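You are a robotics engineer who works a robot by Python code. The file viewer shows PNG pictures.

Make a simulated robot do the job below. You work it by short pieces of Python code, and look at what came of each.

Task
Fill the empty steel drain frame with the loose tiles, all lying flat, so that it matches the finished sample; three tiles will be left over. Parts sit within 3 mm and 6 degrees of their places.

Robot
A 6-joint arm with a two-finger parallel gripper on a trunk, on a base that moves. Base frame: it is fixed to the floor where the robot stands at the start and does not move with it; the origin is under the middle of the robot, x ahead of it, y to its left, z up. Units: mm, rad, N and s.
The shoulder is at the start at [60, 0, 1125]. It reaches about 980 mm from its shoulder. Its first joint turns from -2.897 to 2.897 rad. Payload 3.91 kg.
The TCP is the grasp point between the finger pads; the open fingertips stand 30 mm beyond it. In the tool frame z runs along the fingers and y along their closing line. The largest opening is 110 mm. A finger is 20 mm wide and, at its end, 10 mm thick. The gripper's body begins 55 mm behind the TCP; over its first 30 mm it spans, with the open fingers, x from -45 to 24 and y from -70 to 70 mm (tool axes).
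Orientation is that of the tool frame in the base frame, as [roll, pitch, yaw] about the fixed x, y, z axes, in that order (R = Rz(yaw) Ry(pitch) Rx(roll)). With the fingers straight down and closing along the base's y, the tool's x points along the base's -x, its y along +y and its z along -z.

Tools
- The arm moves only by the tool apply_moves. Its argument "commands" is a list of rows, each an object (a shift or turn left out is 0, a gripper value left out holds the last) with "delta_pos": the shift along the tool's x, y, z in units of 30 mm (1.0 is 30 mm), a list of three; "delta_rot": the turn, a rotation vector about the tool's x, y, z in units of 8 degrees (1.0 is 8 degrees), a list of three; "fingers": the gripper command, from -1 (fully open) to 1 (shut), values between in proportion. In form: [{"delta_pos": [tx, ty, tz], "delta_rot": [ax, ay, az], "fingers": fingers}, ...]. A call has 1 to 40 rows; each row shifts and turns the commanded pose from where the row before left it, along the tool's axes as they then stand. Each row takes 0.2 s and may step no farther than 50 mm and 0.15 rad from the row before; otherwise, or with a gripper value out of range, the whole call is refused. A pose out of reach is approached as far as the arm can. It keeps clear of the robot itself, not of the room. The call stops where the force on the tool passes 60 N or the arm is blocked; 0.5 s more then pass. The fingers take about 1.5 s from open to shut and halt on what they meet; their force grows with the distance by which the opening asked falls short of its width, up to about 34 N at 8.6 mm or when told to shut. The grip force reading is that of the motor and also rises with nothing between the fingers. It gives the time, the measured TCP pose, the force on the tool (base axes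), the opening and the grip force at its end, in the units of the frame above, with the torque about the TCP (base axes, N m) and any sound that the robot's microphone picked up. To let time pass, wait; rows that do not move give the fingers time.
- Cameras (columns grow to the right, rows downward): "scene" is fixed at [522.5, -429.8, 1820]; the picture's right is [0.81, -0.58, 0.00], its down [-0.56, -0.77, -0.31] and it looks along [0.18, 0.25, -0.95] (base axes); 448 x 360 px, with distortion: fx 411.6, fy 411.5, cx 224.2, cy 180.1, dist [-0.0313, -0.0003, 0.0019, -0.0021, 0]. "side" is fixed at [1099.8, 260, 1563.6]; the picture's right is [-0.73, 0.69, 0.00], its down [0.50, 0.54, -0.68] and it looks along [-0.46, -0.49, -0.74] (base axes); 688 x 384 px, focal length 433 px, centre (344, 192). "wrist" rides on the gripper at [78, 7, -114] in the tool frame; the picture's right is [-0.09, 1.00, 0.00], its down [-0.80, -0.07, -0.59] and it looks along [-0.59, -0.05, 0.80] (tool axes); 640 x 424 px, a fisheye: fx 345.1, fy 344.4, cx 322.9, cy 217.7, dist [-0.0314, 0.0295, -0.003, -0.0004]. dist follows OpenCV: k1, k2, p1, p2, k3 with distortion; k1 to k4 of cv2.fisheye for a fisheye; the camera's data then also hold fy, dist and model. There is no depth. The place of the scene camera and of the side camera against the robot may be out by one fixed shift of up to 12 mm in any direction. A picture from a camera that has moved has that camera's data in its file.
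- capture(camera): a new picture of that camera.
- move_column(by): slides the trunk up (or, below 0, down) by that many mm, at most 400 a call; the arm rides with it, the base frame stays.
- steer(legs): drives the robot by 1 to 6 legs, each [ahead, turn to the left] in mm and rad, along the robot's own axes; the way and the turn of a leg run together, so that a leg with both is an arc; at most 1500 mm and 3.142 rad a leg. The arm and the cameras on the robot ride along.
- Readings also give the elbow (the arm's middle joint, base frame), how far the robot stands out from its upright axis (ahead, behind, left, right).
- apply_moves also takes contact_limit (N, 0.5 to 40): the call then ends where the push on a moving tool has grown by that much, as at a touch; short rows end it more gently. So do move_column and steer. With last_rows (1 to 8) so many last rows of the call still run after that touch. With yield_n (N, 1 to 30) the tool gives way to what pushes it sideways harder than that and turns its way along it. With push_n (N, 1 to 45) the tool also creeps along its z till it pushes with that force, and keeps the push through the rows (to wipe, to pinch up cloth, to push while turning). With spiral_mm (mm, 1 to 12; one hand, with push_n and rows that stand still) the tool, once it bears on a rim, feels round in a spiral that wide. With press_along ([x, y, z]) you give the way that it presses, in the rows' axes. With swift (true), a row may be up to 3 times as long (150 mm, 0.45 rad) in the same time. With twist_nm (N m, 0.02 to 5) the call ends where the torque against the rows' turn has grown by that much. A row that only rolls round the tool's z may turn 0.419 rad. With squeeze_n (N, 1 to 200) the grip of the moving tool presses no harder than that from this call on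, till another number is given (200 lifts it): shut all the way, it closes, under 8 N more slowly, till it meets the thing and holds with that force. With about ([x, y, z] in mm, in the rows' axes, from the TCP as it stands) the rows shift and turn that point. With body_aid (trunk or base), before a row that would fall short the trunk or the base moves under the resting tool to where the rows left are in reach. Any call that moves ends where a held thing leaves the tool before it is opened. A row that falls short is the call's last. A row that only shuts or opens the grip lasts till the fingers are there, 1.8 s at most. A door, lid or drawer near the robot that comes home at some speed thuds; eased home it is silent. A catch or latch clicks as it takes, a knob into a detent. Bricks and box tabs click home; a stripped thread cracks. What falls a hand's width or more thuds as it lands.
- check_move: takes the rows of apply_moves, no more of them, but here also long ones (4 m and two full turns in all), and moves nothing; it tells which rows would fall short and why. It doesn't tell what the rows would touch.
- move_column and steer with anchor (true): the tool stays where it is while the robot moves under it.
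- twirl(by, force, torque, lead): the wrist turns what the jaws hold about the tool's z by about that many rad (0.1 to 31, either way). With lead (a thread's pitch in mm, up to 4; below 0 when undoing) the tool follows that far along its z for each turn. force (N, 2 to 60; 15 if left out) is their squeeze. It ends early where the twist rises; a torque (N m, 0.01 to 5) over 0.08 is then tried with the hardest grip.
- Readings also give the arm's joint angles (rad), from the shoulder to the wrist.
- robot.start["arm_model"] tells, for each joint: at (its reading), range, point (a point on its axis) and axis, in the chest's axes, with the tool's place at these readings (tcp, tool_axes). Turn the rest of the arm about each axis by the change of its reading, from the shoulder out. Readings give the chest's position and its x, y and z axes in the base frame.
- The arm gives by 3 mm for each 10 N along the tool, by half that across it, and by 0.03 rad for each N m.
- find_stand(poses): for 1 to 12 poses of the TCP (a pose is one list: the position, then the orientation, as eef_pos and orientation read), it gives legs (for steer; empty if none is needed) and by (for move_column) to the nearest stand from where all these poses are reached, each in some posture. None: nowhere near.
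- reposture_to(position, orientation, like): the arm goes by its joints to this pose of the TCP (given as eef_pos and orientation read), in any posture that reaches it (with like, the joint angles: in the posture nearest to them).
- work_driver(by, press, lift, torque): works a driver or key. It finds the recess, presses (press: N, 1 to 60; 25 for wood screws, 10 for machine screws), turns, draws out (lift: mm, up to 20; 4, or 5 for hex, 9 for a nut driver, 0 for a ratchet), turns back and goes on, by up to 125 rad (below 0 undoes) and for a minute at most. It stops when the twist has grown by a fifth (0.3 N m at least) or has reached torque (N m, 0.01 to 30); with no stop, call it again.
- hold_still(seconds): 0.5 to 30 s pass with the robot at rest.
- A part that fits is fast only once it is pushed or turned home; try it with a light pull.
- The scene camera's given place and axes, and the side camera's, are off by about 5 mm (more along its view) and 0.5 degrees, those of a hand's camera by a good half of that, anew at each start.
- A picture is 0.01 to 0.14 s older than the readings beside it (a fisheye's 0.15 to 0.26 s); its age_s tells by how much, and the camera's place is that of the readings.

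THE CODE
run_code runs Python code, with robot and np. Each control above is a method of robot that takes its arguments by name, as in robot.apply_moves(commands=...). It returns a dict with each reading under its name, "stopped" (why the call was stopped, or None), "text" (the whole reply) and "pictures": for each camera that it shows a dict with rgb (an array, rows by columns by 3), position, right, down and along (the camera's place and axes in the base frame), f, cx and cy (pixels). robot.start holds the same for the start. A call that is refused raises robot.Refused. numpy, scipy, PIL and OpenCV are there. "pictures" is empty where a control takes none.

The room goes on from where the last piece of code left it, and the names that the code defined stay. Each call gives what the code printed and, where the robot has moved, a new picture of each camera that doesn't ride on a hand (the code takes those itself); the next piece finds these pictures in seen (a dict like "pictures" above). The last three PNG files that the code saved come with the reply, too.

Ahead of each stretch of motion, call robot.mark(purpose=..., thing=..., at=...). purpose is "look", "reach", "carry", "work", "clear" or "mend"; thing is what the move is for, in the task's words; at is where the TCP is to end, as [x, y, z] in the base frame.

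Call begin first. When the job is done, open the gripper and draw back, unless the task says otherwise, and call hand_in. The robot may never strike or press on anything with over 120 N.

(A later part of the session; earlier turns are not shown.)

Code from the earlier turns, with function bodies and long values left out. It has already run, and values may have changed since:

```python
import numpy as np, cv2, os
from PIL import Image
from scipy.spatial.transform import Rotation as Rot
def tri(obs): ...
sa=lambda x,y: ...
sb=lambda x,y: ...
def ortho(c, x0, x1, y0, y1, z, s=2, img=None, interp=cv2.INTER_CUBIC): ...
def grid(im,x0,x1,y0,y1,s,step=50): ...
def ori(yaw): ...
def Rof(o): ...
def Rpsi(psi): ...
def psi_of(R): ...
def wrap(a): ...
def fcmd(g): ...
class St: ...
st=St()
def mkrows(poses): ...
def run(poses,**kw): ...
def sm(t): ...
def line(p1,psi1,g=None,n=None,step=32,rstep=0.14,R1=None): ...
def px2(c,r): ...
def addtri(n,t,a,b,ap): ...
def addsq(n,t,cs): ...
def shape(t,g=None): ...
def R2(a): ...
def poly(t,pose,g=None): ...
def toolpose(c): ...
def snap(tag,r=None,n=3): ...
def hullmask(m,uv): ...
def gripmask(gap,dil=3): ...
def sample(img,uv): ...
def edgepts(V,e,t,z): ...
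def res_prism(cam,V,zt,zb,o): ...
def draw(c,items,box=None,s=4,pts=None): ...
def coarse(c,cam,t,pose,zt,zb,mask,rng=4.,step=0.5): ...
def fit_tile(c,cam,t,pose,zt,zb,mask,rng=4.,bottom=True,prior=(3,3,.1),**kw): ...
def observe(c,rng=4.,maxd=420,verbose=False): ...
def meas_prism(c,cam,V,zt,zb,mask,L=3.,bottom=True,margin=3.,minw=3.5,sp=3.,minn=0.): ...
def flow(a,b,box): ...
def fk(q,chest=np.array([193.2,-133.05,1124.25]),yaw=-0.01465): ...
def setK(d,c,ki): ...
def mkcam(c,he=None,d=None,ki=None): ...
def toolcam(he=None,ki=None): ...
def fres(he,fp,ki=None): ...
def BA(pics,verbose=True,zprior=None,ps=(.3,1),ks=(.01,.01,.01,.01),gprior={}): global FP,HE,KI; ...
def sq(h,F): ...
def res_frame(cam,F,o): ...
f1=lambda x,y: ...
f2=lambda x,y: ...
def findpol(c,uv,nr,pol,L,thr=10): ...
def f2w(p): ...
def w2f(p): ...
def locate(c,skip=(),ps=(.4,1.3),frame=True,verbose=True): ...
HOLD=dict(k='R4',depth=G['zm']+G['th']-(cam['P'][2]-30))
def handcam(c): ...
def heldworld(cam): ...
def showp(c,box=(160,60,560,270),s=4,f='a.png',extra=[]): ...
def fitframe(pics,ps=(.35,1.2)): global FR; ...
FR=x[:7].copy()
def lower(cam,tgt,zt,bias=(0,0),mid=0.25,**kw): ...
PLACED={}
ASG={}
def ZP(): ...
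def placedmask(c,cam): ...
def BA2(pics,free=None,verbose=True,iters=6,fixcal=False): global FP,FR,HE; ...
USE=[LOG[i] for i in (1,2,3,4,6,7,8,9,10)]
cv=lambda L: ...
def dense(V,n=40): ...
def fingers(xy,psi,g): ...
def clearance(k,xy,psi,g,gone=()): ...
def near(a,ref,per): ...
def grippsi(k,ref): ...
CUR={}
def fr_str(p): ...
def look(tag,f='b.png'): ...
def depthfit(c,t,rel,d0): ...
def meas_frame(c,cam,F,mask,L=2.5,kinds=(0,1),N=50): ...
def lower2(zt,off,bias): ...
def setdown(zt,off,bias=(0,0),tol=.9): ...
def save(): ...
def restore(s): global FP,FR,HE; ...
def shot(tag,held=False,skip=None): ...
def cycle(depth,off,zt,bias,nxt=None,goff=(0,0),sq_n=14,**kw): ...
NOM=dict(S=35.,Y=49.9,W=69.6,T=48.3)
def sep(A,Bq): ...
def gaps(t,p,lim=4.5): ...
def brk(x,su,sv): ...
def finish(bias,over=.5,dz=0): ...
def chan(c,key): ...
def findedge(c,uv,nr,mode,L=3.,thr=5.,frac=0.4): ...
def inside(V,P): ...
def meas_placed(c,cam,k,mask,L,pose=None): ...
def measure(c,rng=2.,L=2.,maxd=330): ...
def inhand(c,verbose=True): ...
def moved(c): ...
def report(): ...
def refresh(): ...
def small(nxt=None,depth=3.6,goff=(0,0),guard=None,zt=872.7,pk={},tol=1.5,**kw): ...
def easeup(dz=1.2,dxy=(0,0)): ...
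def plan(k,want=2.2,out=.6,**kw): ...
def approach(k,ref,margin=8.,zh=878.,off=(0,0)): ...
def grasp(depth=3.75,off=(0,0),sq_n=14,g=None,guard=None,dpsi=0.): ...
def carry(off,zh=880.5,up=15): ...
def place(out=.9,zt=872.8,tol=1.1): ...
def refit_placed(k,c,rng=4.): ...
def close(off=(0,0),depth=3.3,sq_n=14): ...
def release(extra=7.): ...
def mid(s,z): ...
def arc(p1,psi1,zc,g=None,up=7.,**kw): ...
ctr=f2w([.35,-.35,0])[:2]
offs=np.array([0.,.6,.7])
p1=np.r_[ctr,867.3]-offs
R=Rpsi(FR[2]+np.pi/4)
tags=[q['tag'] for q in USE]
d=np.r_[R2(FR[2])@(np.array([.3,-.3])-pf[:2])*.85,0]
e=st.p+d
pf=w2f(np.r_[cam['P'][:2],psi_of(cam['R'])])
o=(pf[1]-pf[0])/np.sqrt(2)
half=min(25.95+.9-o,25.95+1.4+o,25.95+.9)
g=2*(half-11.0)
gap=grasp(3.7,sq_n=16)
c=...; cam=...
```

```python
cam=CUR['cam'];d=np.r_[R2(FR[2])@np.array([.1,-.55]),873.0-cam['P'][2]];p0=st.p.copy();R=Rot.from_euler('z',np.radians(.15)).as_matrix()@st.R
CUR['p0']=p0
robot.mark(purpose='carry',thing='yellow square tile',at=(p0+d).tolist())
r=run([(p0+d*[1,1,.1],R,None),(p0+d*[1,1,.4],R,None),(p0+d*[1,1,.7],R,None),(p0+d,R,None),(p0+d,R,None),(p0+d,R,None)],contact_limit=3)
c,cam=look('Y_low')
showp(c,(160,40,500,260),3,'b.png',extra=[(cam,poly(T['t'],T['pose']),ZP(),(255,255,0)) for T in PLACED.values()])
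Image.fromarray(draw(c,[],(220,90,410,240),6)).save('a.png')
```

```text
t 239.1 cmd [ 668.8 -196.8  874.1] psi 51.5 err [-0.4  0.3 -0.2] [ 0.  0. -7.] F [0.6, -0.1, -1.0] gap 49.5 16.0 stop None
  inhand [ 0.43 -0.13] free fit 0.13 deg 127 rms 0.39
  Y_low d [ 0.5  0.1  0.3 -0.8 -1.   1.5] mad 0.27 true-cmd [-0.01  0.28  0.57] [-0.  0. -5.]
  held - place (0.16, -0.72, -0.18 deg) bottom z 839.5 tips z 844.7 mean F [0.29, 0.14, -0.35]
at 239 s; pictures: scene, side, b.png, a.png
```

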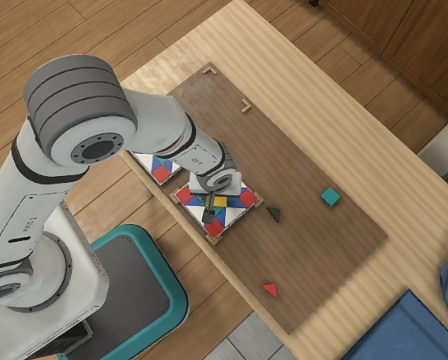

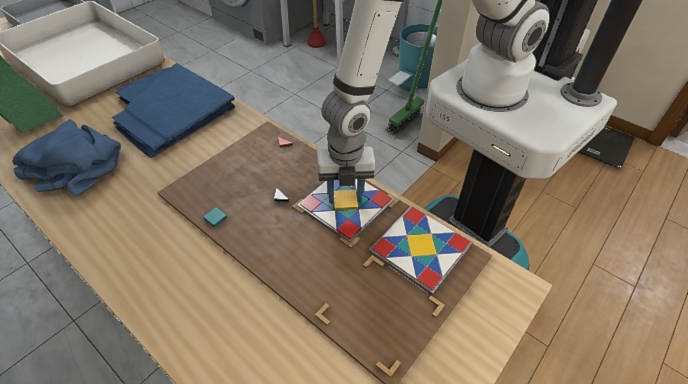

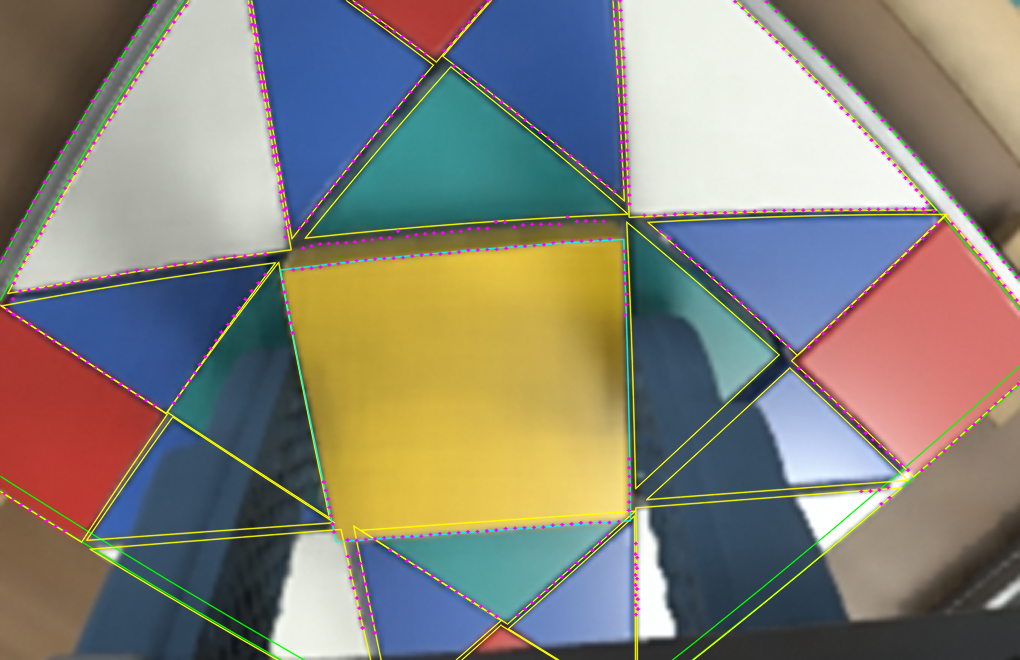

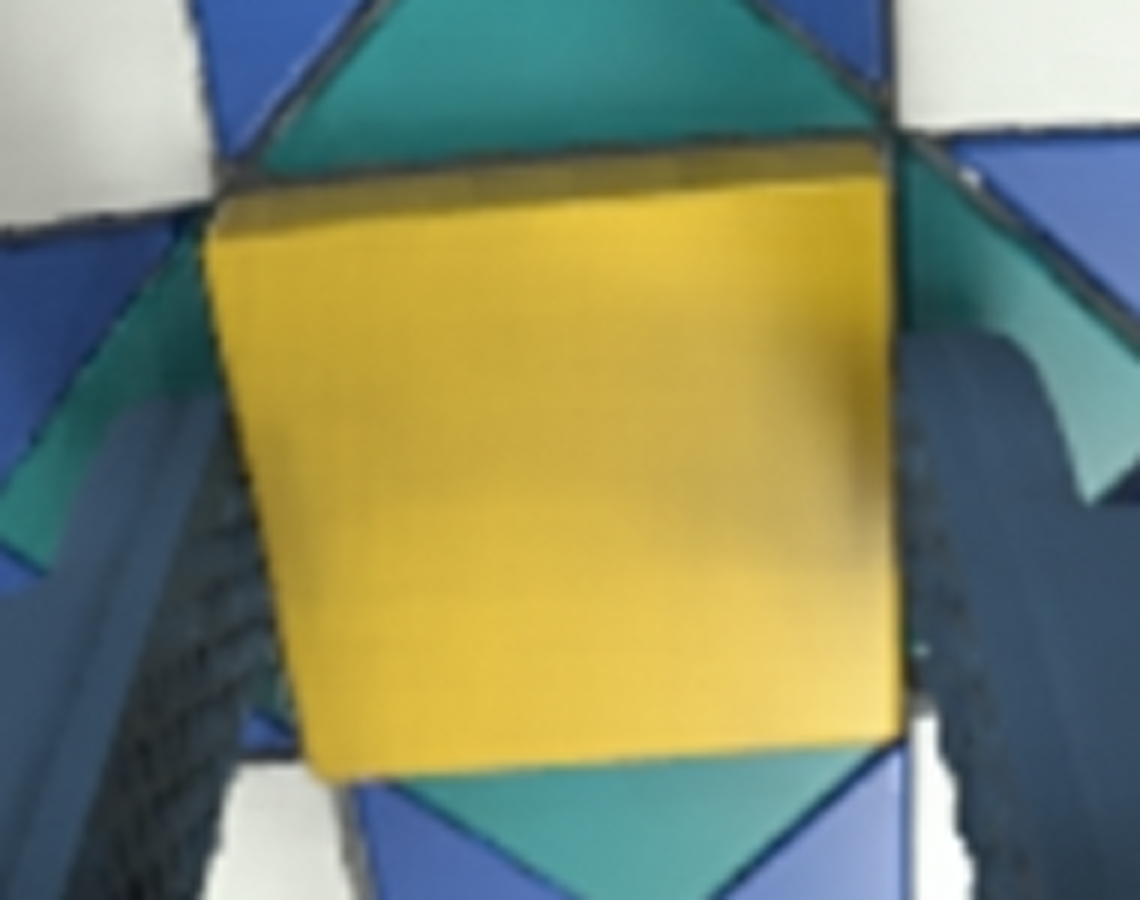

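```python
e=st.p-[0,0,1.8]
r=run([(e,st.R,None)]*3,contact_limit=3)
c,cam=look('Y2_low')
if np.linalg.norm(r.get('mean force',r['wrist_force']))<2.5:
    release(extra=6.5)
    c=USE[-1];cam=mkcam(c)
    showp(c,(160,40,500,260),3,'b.png',extra=[(cam,poly(T['t'],T['pose']),ZP(),(255,255,0)) for T in PLACED.values()])
    Image.fromarray(draw(c,[],(200,70,430,250),5)).save('c.png')
```

```text
t 239.9 cmd [ 668.8 -196.8  872.3] psi 51.5 err [-0.4 -0.8  1.3] [ 0.  0. -7.] F [-0.6, 0.0, -0.6] gap 49.5 15.6 stop None
  inhand [ 0.33 -0.19] free fit 0.11 deg 126 rms 0.44
  Y2_low d [-0.3  0.5 -0.7  0.1 -0.3  1.1] mad 0.25 true-cmd [-0.2   0.15  0.44] [-0.  1. -5.]
  held - place (-0.11, -0.94, -0.19 deg) bottom z 837.6 tips z 842.7 mean F [0.2, -0.39, -0.59]
t 241.3 cmd [ 668.8 -196.8  872.3] psi 51.5 err [-0.9  0.9  1.2] [ 0.  0. -7.] F [0.1, 0.4, -0.1] gap 55.2 0.1 stop None
  Y_rel d [-0.1 -0.4 -0.2 -1.1 -0.8  1.4] mad 0.26 true-cmd [-0.38  0.65  0.64] [-0.  0. -5.]
  refit Y (-0.20, -0.88, -0.21 deg)
  placed: R4 -0.7 -0.4 0.1; R2 -0.1 0.0 0.1; R3 -0.8 -0.1 0.4; R1 -0.3 0.1 0.0; W1 -1.0 0.7 -0.1; W2 0.4 0.4 0.2; W4 0.3 0.4 0.1; W3 -0.3 -0.2 -0.2; B3 -1.9 1.0 0.2; B4 0.9 -0.2 0.1; B8 -0.2 -0.1 -0.6; B1 -0.6 0.7 0.2; B5 -1.2 0.3 -0.3; B7 -1.9 -1.2 0.2; B2 0.5 1.6 0.0; B6 -1.2 -0.4 -0.2; T4 0.6 -1.2 -0.5; T1 -2.3 0.5 -1.0; T3 -0.3 1.9 -0.2; T2 -1.0 -1.3 0.3; Y -0.2 -0.9 -0.2
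at 241 s; pictures: scene, side, b.png, c.png
```

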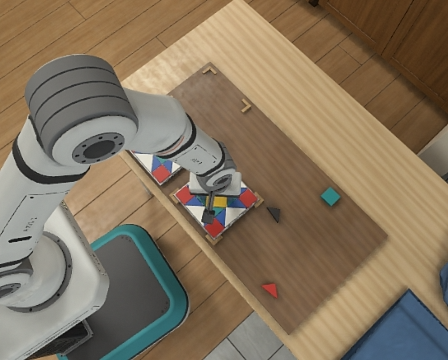

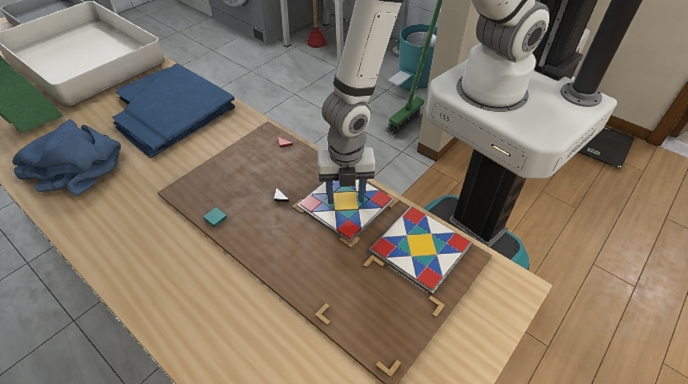

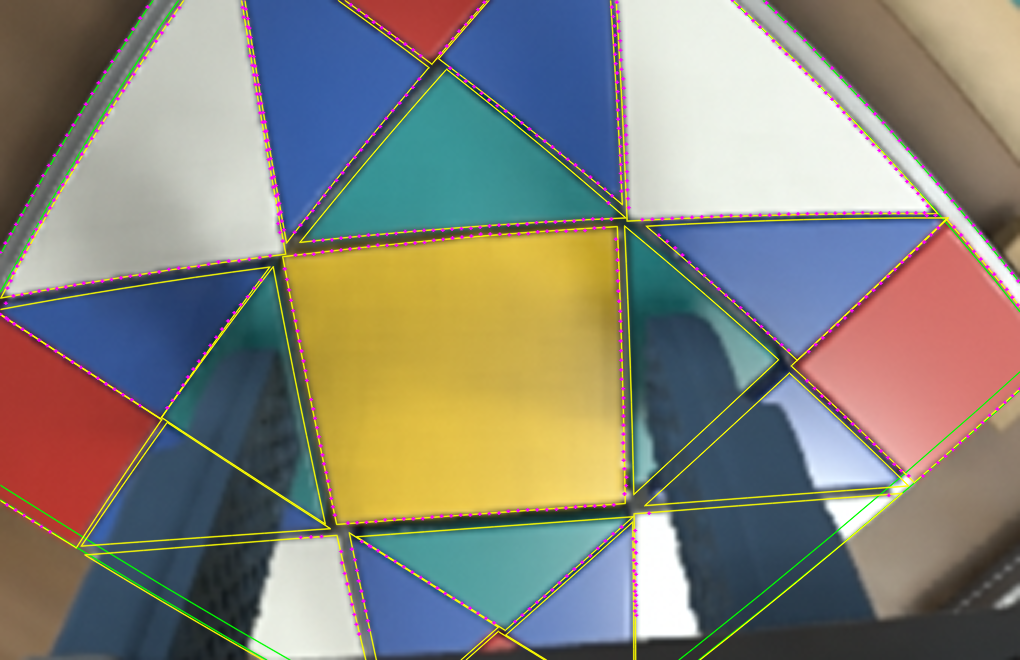

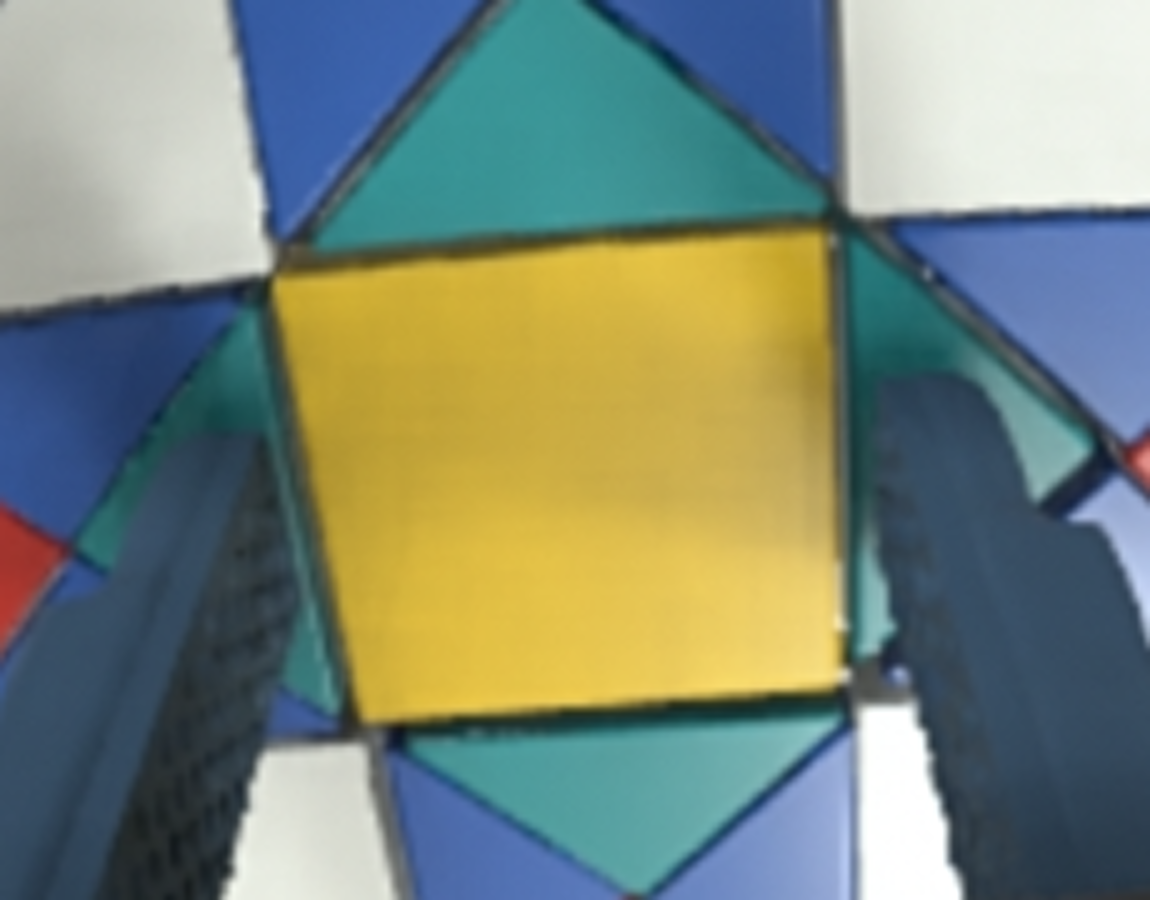

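```python
xy=f2w([-14,-3,0])[:2]
robot.mark(purpose='clear',thing='filled drain frame',at=[float(xy[0]),float(xy[1]),940.])
p0=st.p.copy();R0=st.R.copy();st.p=p0+[0,0,8];P=line([*xy,940],FR[2],g=110);st.p=p0
run([(p0+[0,0,8],R0,None)]+P+[(P[-1][0],P[-1][1],None)]*3)
c,cam=shot('final_view')
im=ortho(cam,575,765,-290,-100,ZP(),6)
def T2px(V): return np.round(np.c_[(-100-V[:,1])*6,(765-V[:,0])*6]*16).astype(np.int32)
Image.fromarray(im).save('a.png');im2=im.copy()
for k,T in PLACED.items(): cv2.polylines(im2,[T2px(poly(T['t'],f2w(T['tgt']),NOM))],True,(0,0,0) if k[0] in 'WY' else (255,255,0),1,cv2.LINE_AA,4)
cv2.polylines(im2,[T2px(sq(FR[3],FR))],True,(0,255,0),1,cv2.LINE_AA,4)
Image.fromarray(im2).save('b.png')
Image.fromarray(draw(c,[],(170,0,480,260),4)).save('c.png');report()
```

```text
t 244.0 cmd [ 655.4 -200.1  940. ] psi 6.4 err [-0.4 -0.1  2.3] [-3. -3.  2.] F [-0.3, 0.0, 0.0] gap 109.5 0.1 stop None
  final_view d [ 0.4 -0.  -0.9  0.2 -1.1 -0.6] mad 0.21 true-cmd [ 0.25 -0.08  1.  ] [-2. -5.  1.]
  placed: R4 -0.7 -0.4 0.1; R2 -0.1 0.0 0.1; R3 -0.8 -0.1 0.4; R1 -0.3 0.1 0.0; W1 -1.0 0.7 -0.1; W2 0.4 0.4 0.2; W4 0.3 0.4 0.1; W3 -0.3 -0.2 -0.2; B3 -1.9 1.1 0.2; B4 0.9 -0.2 0.1; B8 -0.2 -0.1 -0.6; B1 -0.6 0.5 -0.3; B5 -1.0 0.5 -0.3; B7 -1.9 -1.2 0.2; B2 0.6 1.6 0.0; B6 -1.2 -0.4 -0.2; T4 0.7 -1.1 -0.4; T1 -2.3 0.5 -1.0; T3 -0.3 1.9 -0.1; T2 -0.7 -1.2 -0.1; Y -0.2 -0.9 -0.2
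at 244 s; pictures: scene, side, a.png, b.png, c.png
```

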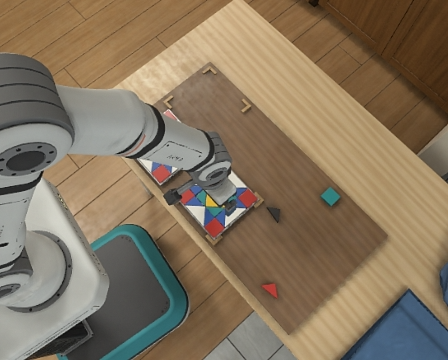

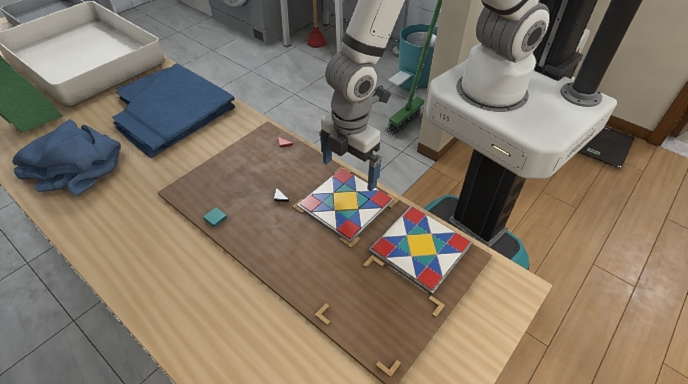

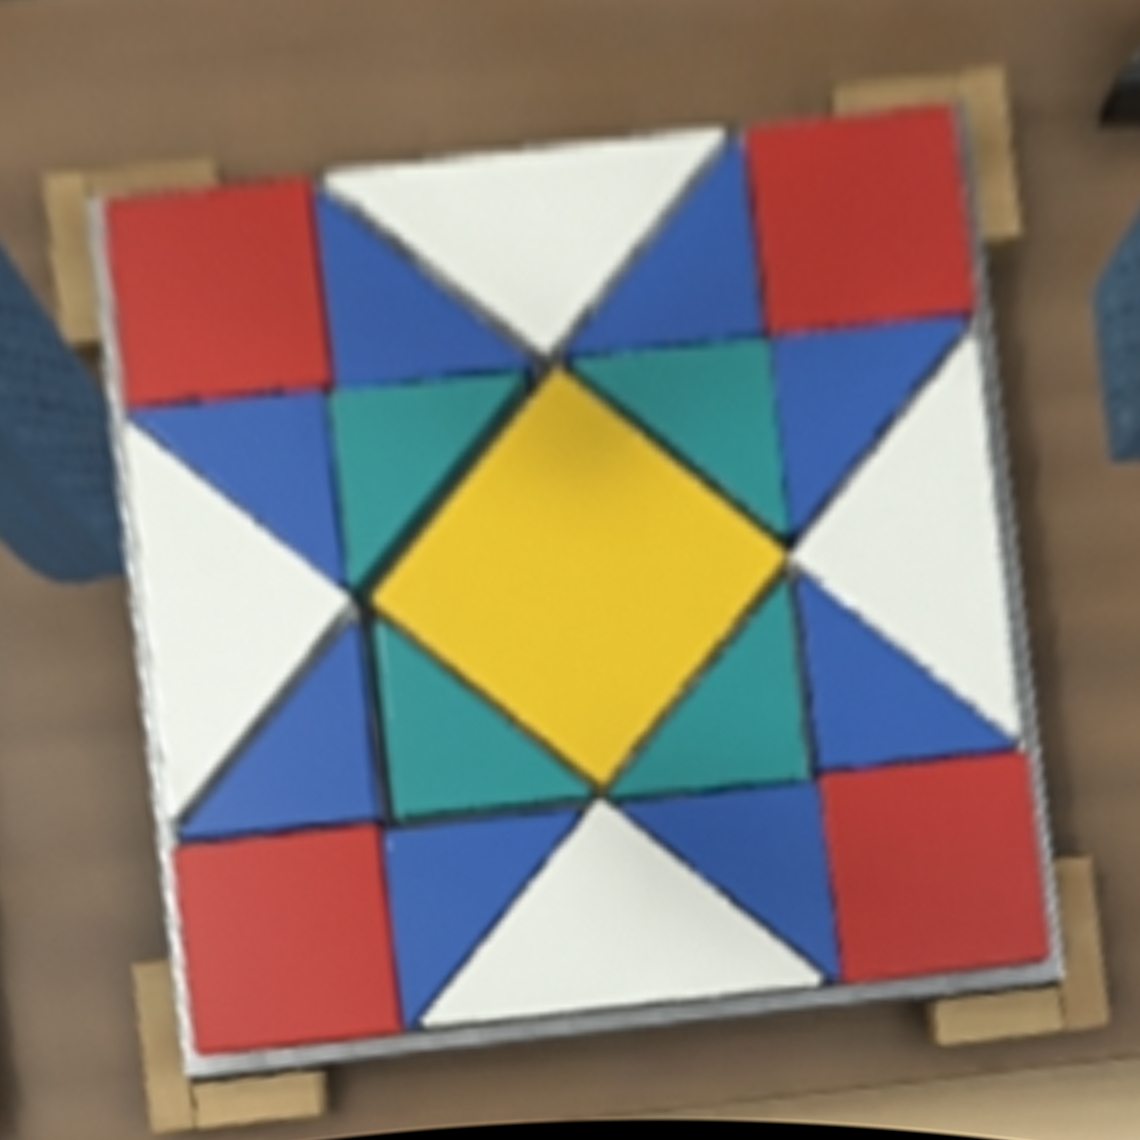

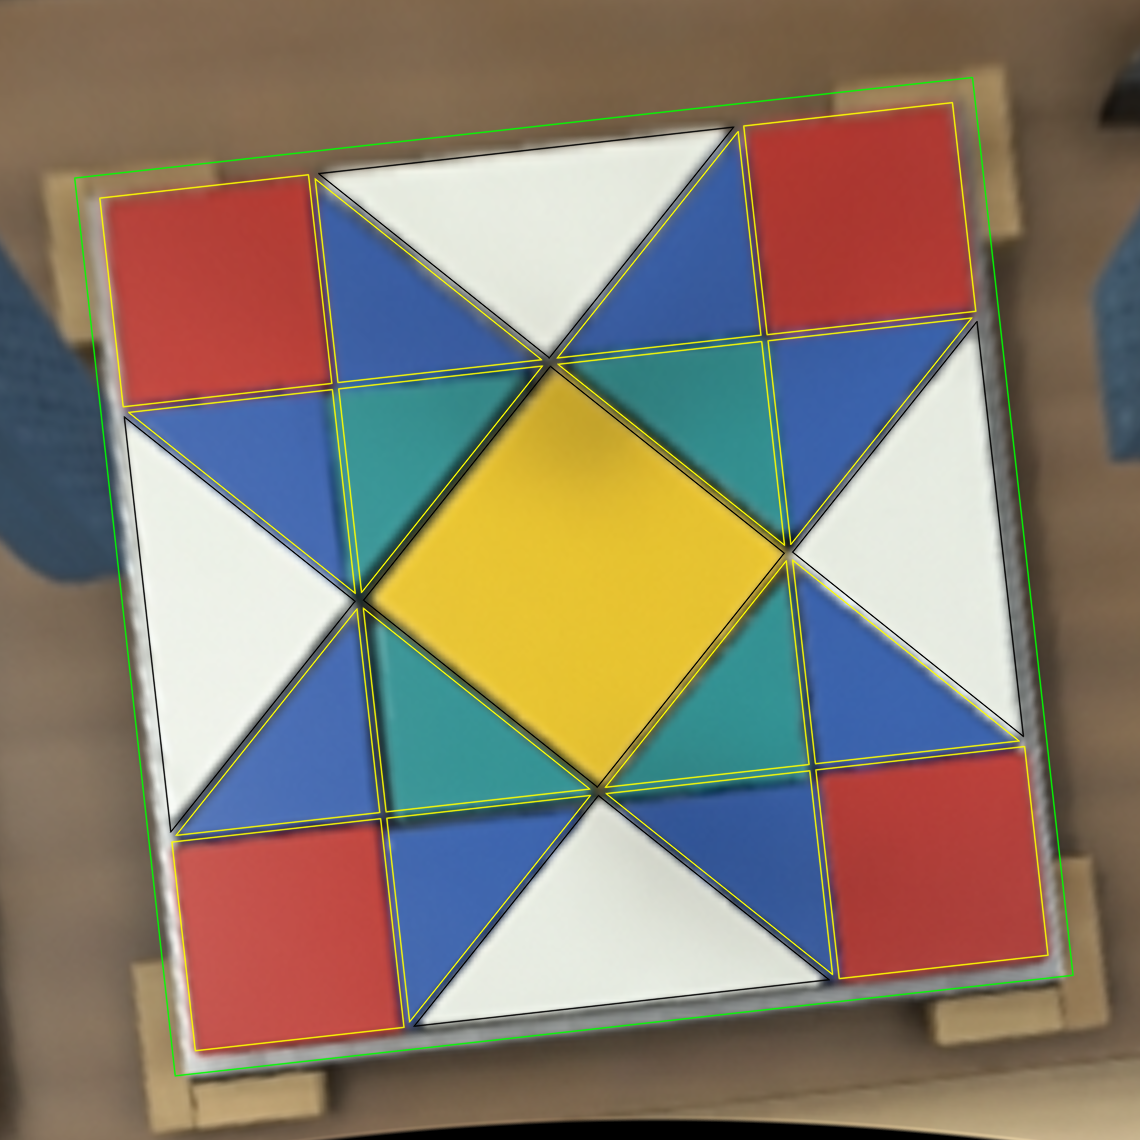

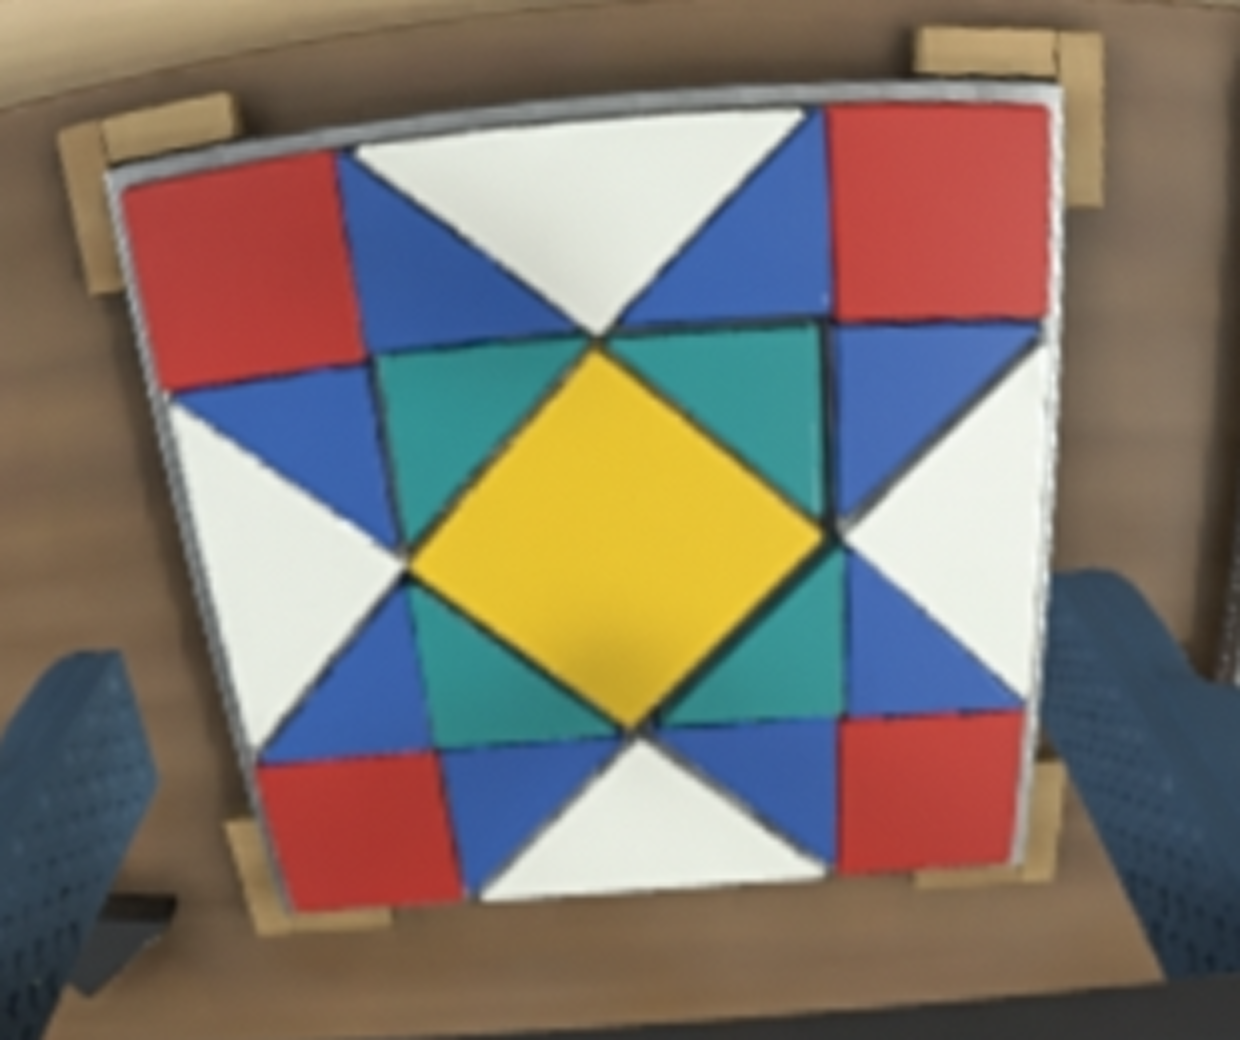

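```python
robot.mark(purpose='clear',thing='filled drain frame',at=[600,-200,1030])
r=run(line([600,-200,1030],psi_of(st.R)))
try:
    print(r['text'][:800])
except Exception as e:
    print(r)
```

```text
t 245.5 cmd [ 600. -200. 1030.] psi 6.4 err [0.5 1.  2.6] [-3. -5.  4.] F [0.0, -1.4, 1.1] gap 109.5 0.0 stop None
t: 245.5
eef_pos: [600.5, -199.0, 1032.6]
orientation: [-3.138, 0.005, -3.026]
wrist_force: [0.0, -1.4, 1.1]
moment: [0.03, -0.03, -0.02]
finger_gap: 109.5
finger_force: 0.0
joint angles: [0.168, 0.164, 0.0, 2.347, -0.002, 0.625, -0.295]
elbow: [356.1, -152.3, 1515.7]
joints allow a turn about the tool's z of: [3.316, -2.618]
trunk travel left (down, up): [-550.0, 60.0]
robot x, y, heading: [194.8, -132.6, -0.019]
stands out: [459.0, 260.0, 263.0, 263.0]
chest position: [193.3, -133.3, 1124.2]
chest axes: [[0.9999, -0.0147, -0.0001], [0.0147, 0.9999, 0.0001], [0.0001, -0.0001, 1.0]]
at 246 s; pictures: scene, side
```

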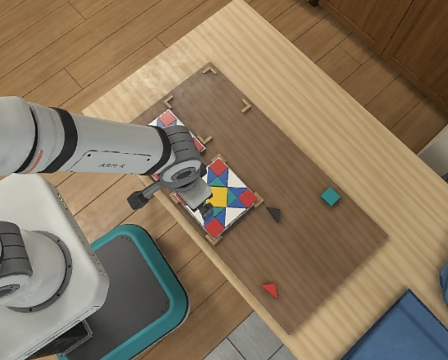

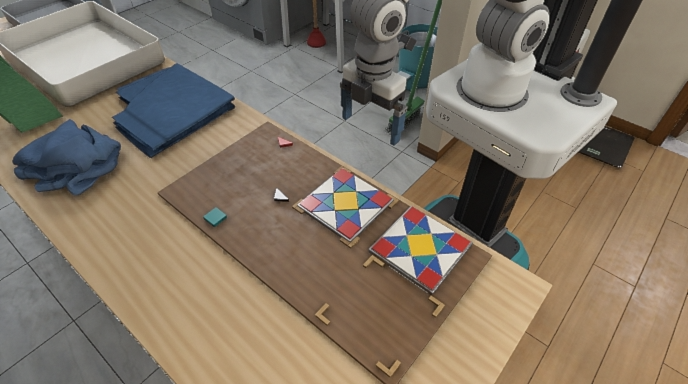

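Request:
hand_in()

```text
Handed in.
```

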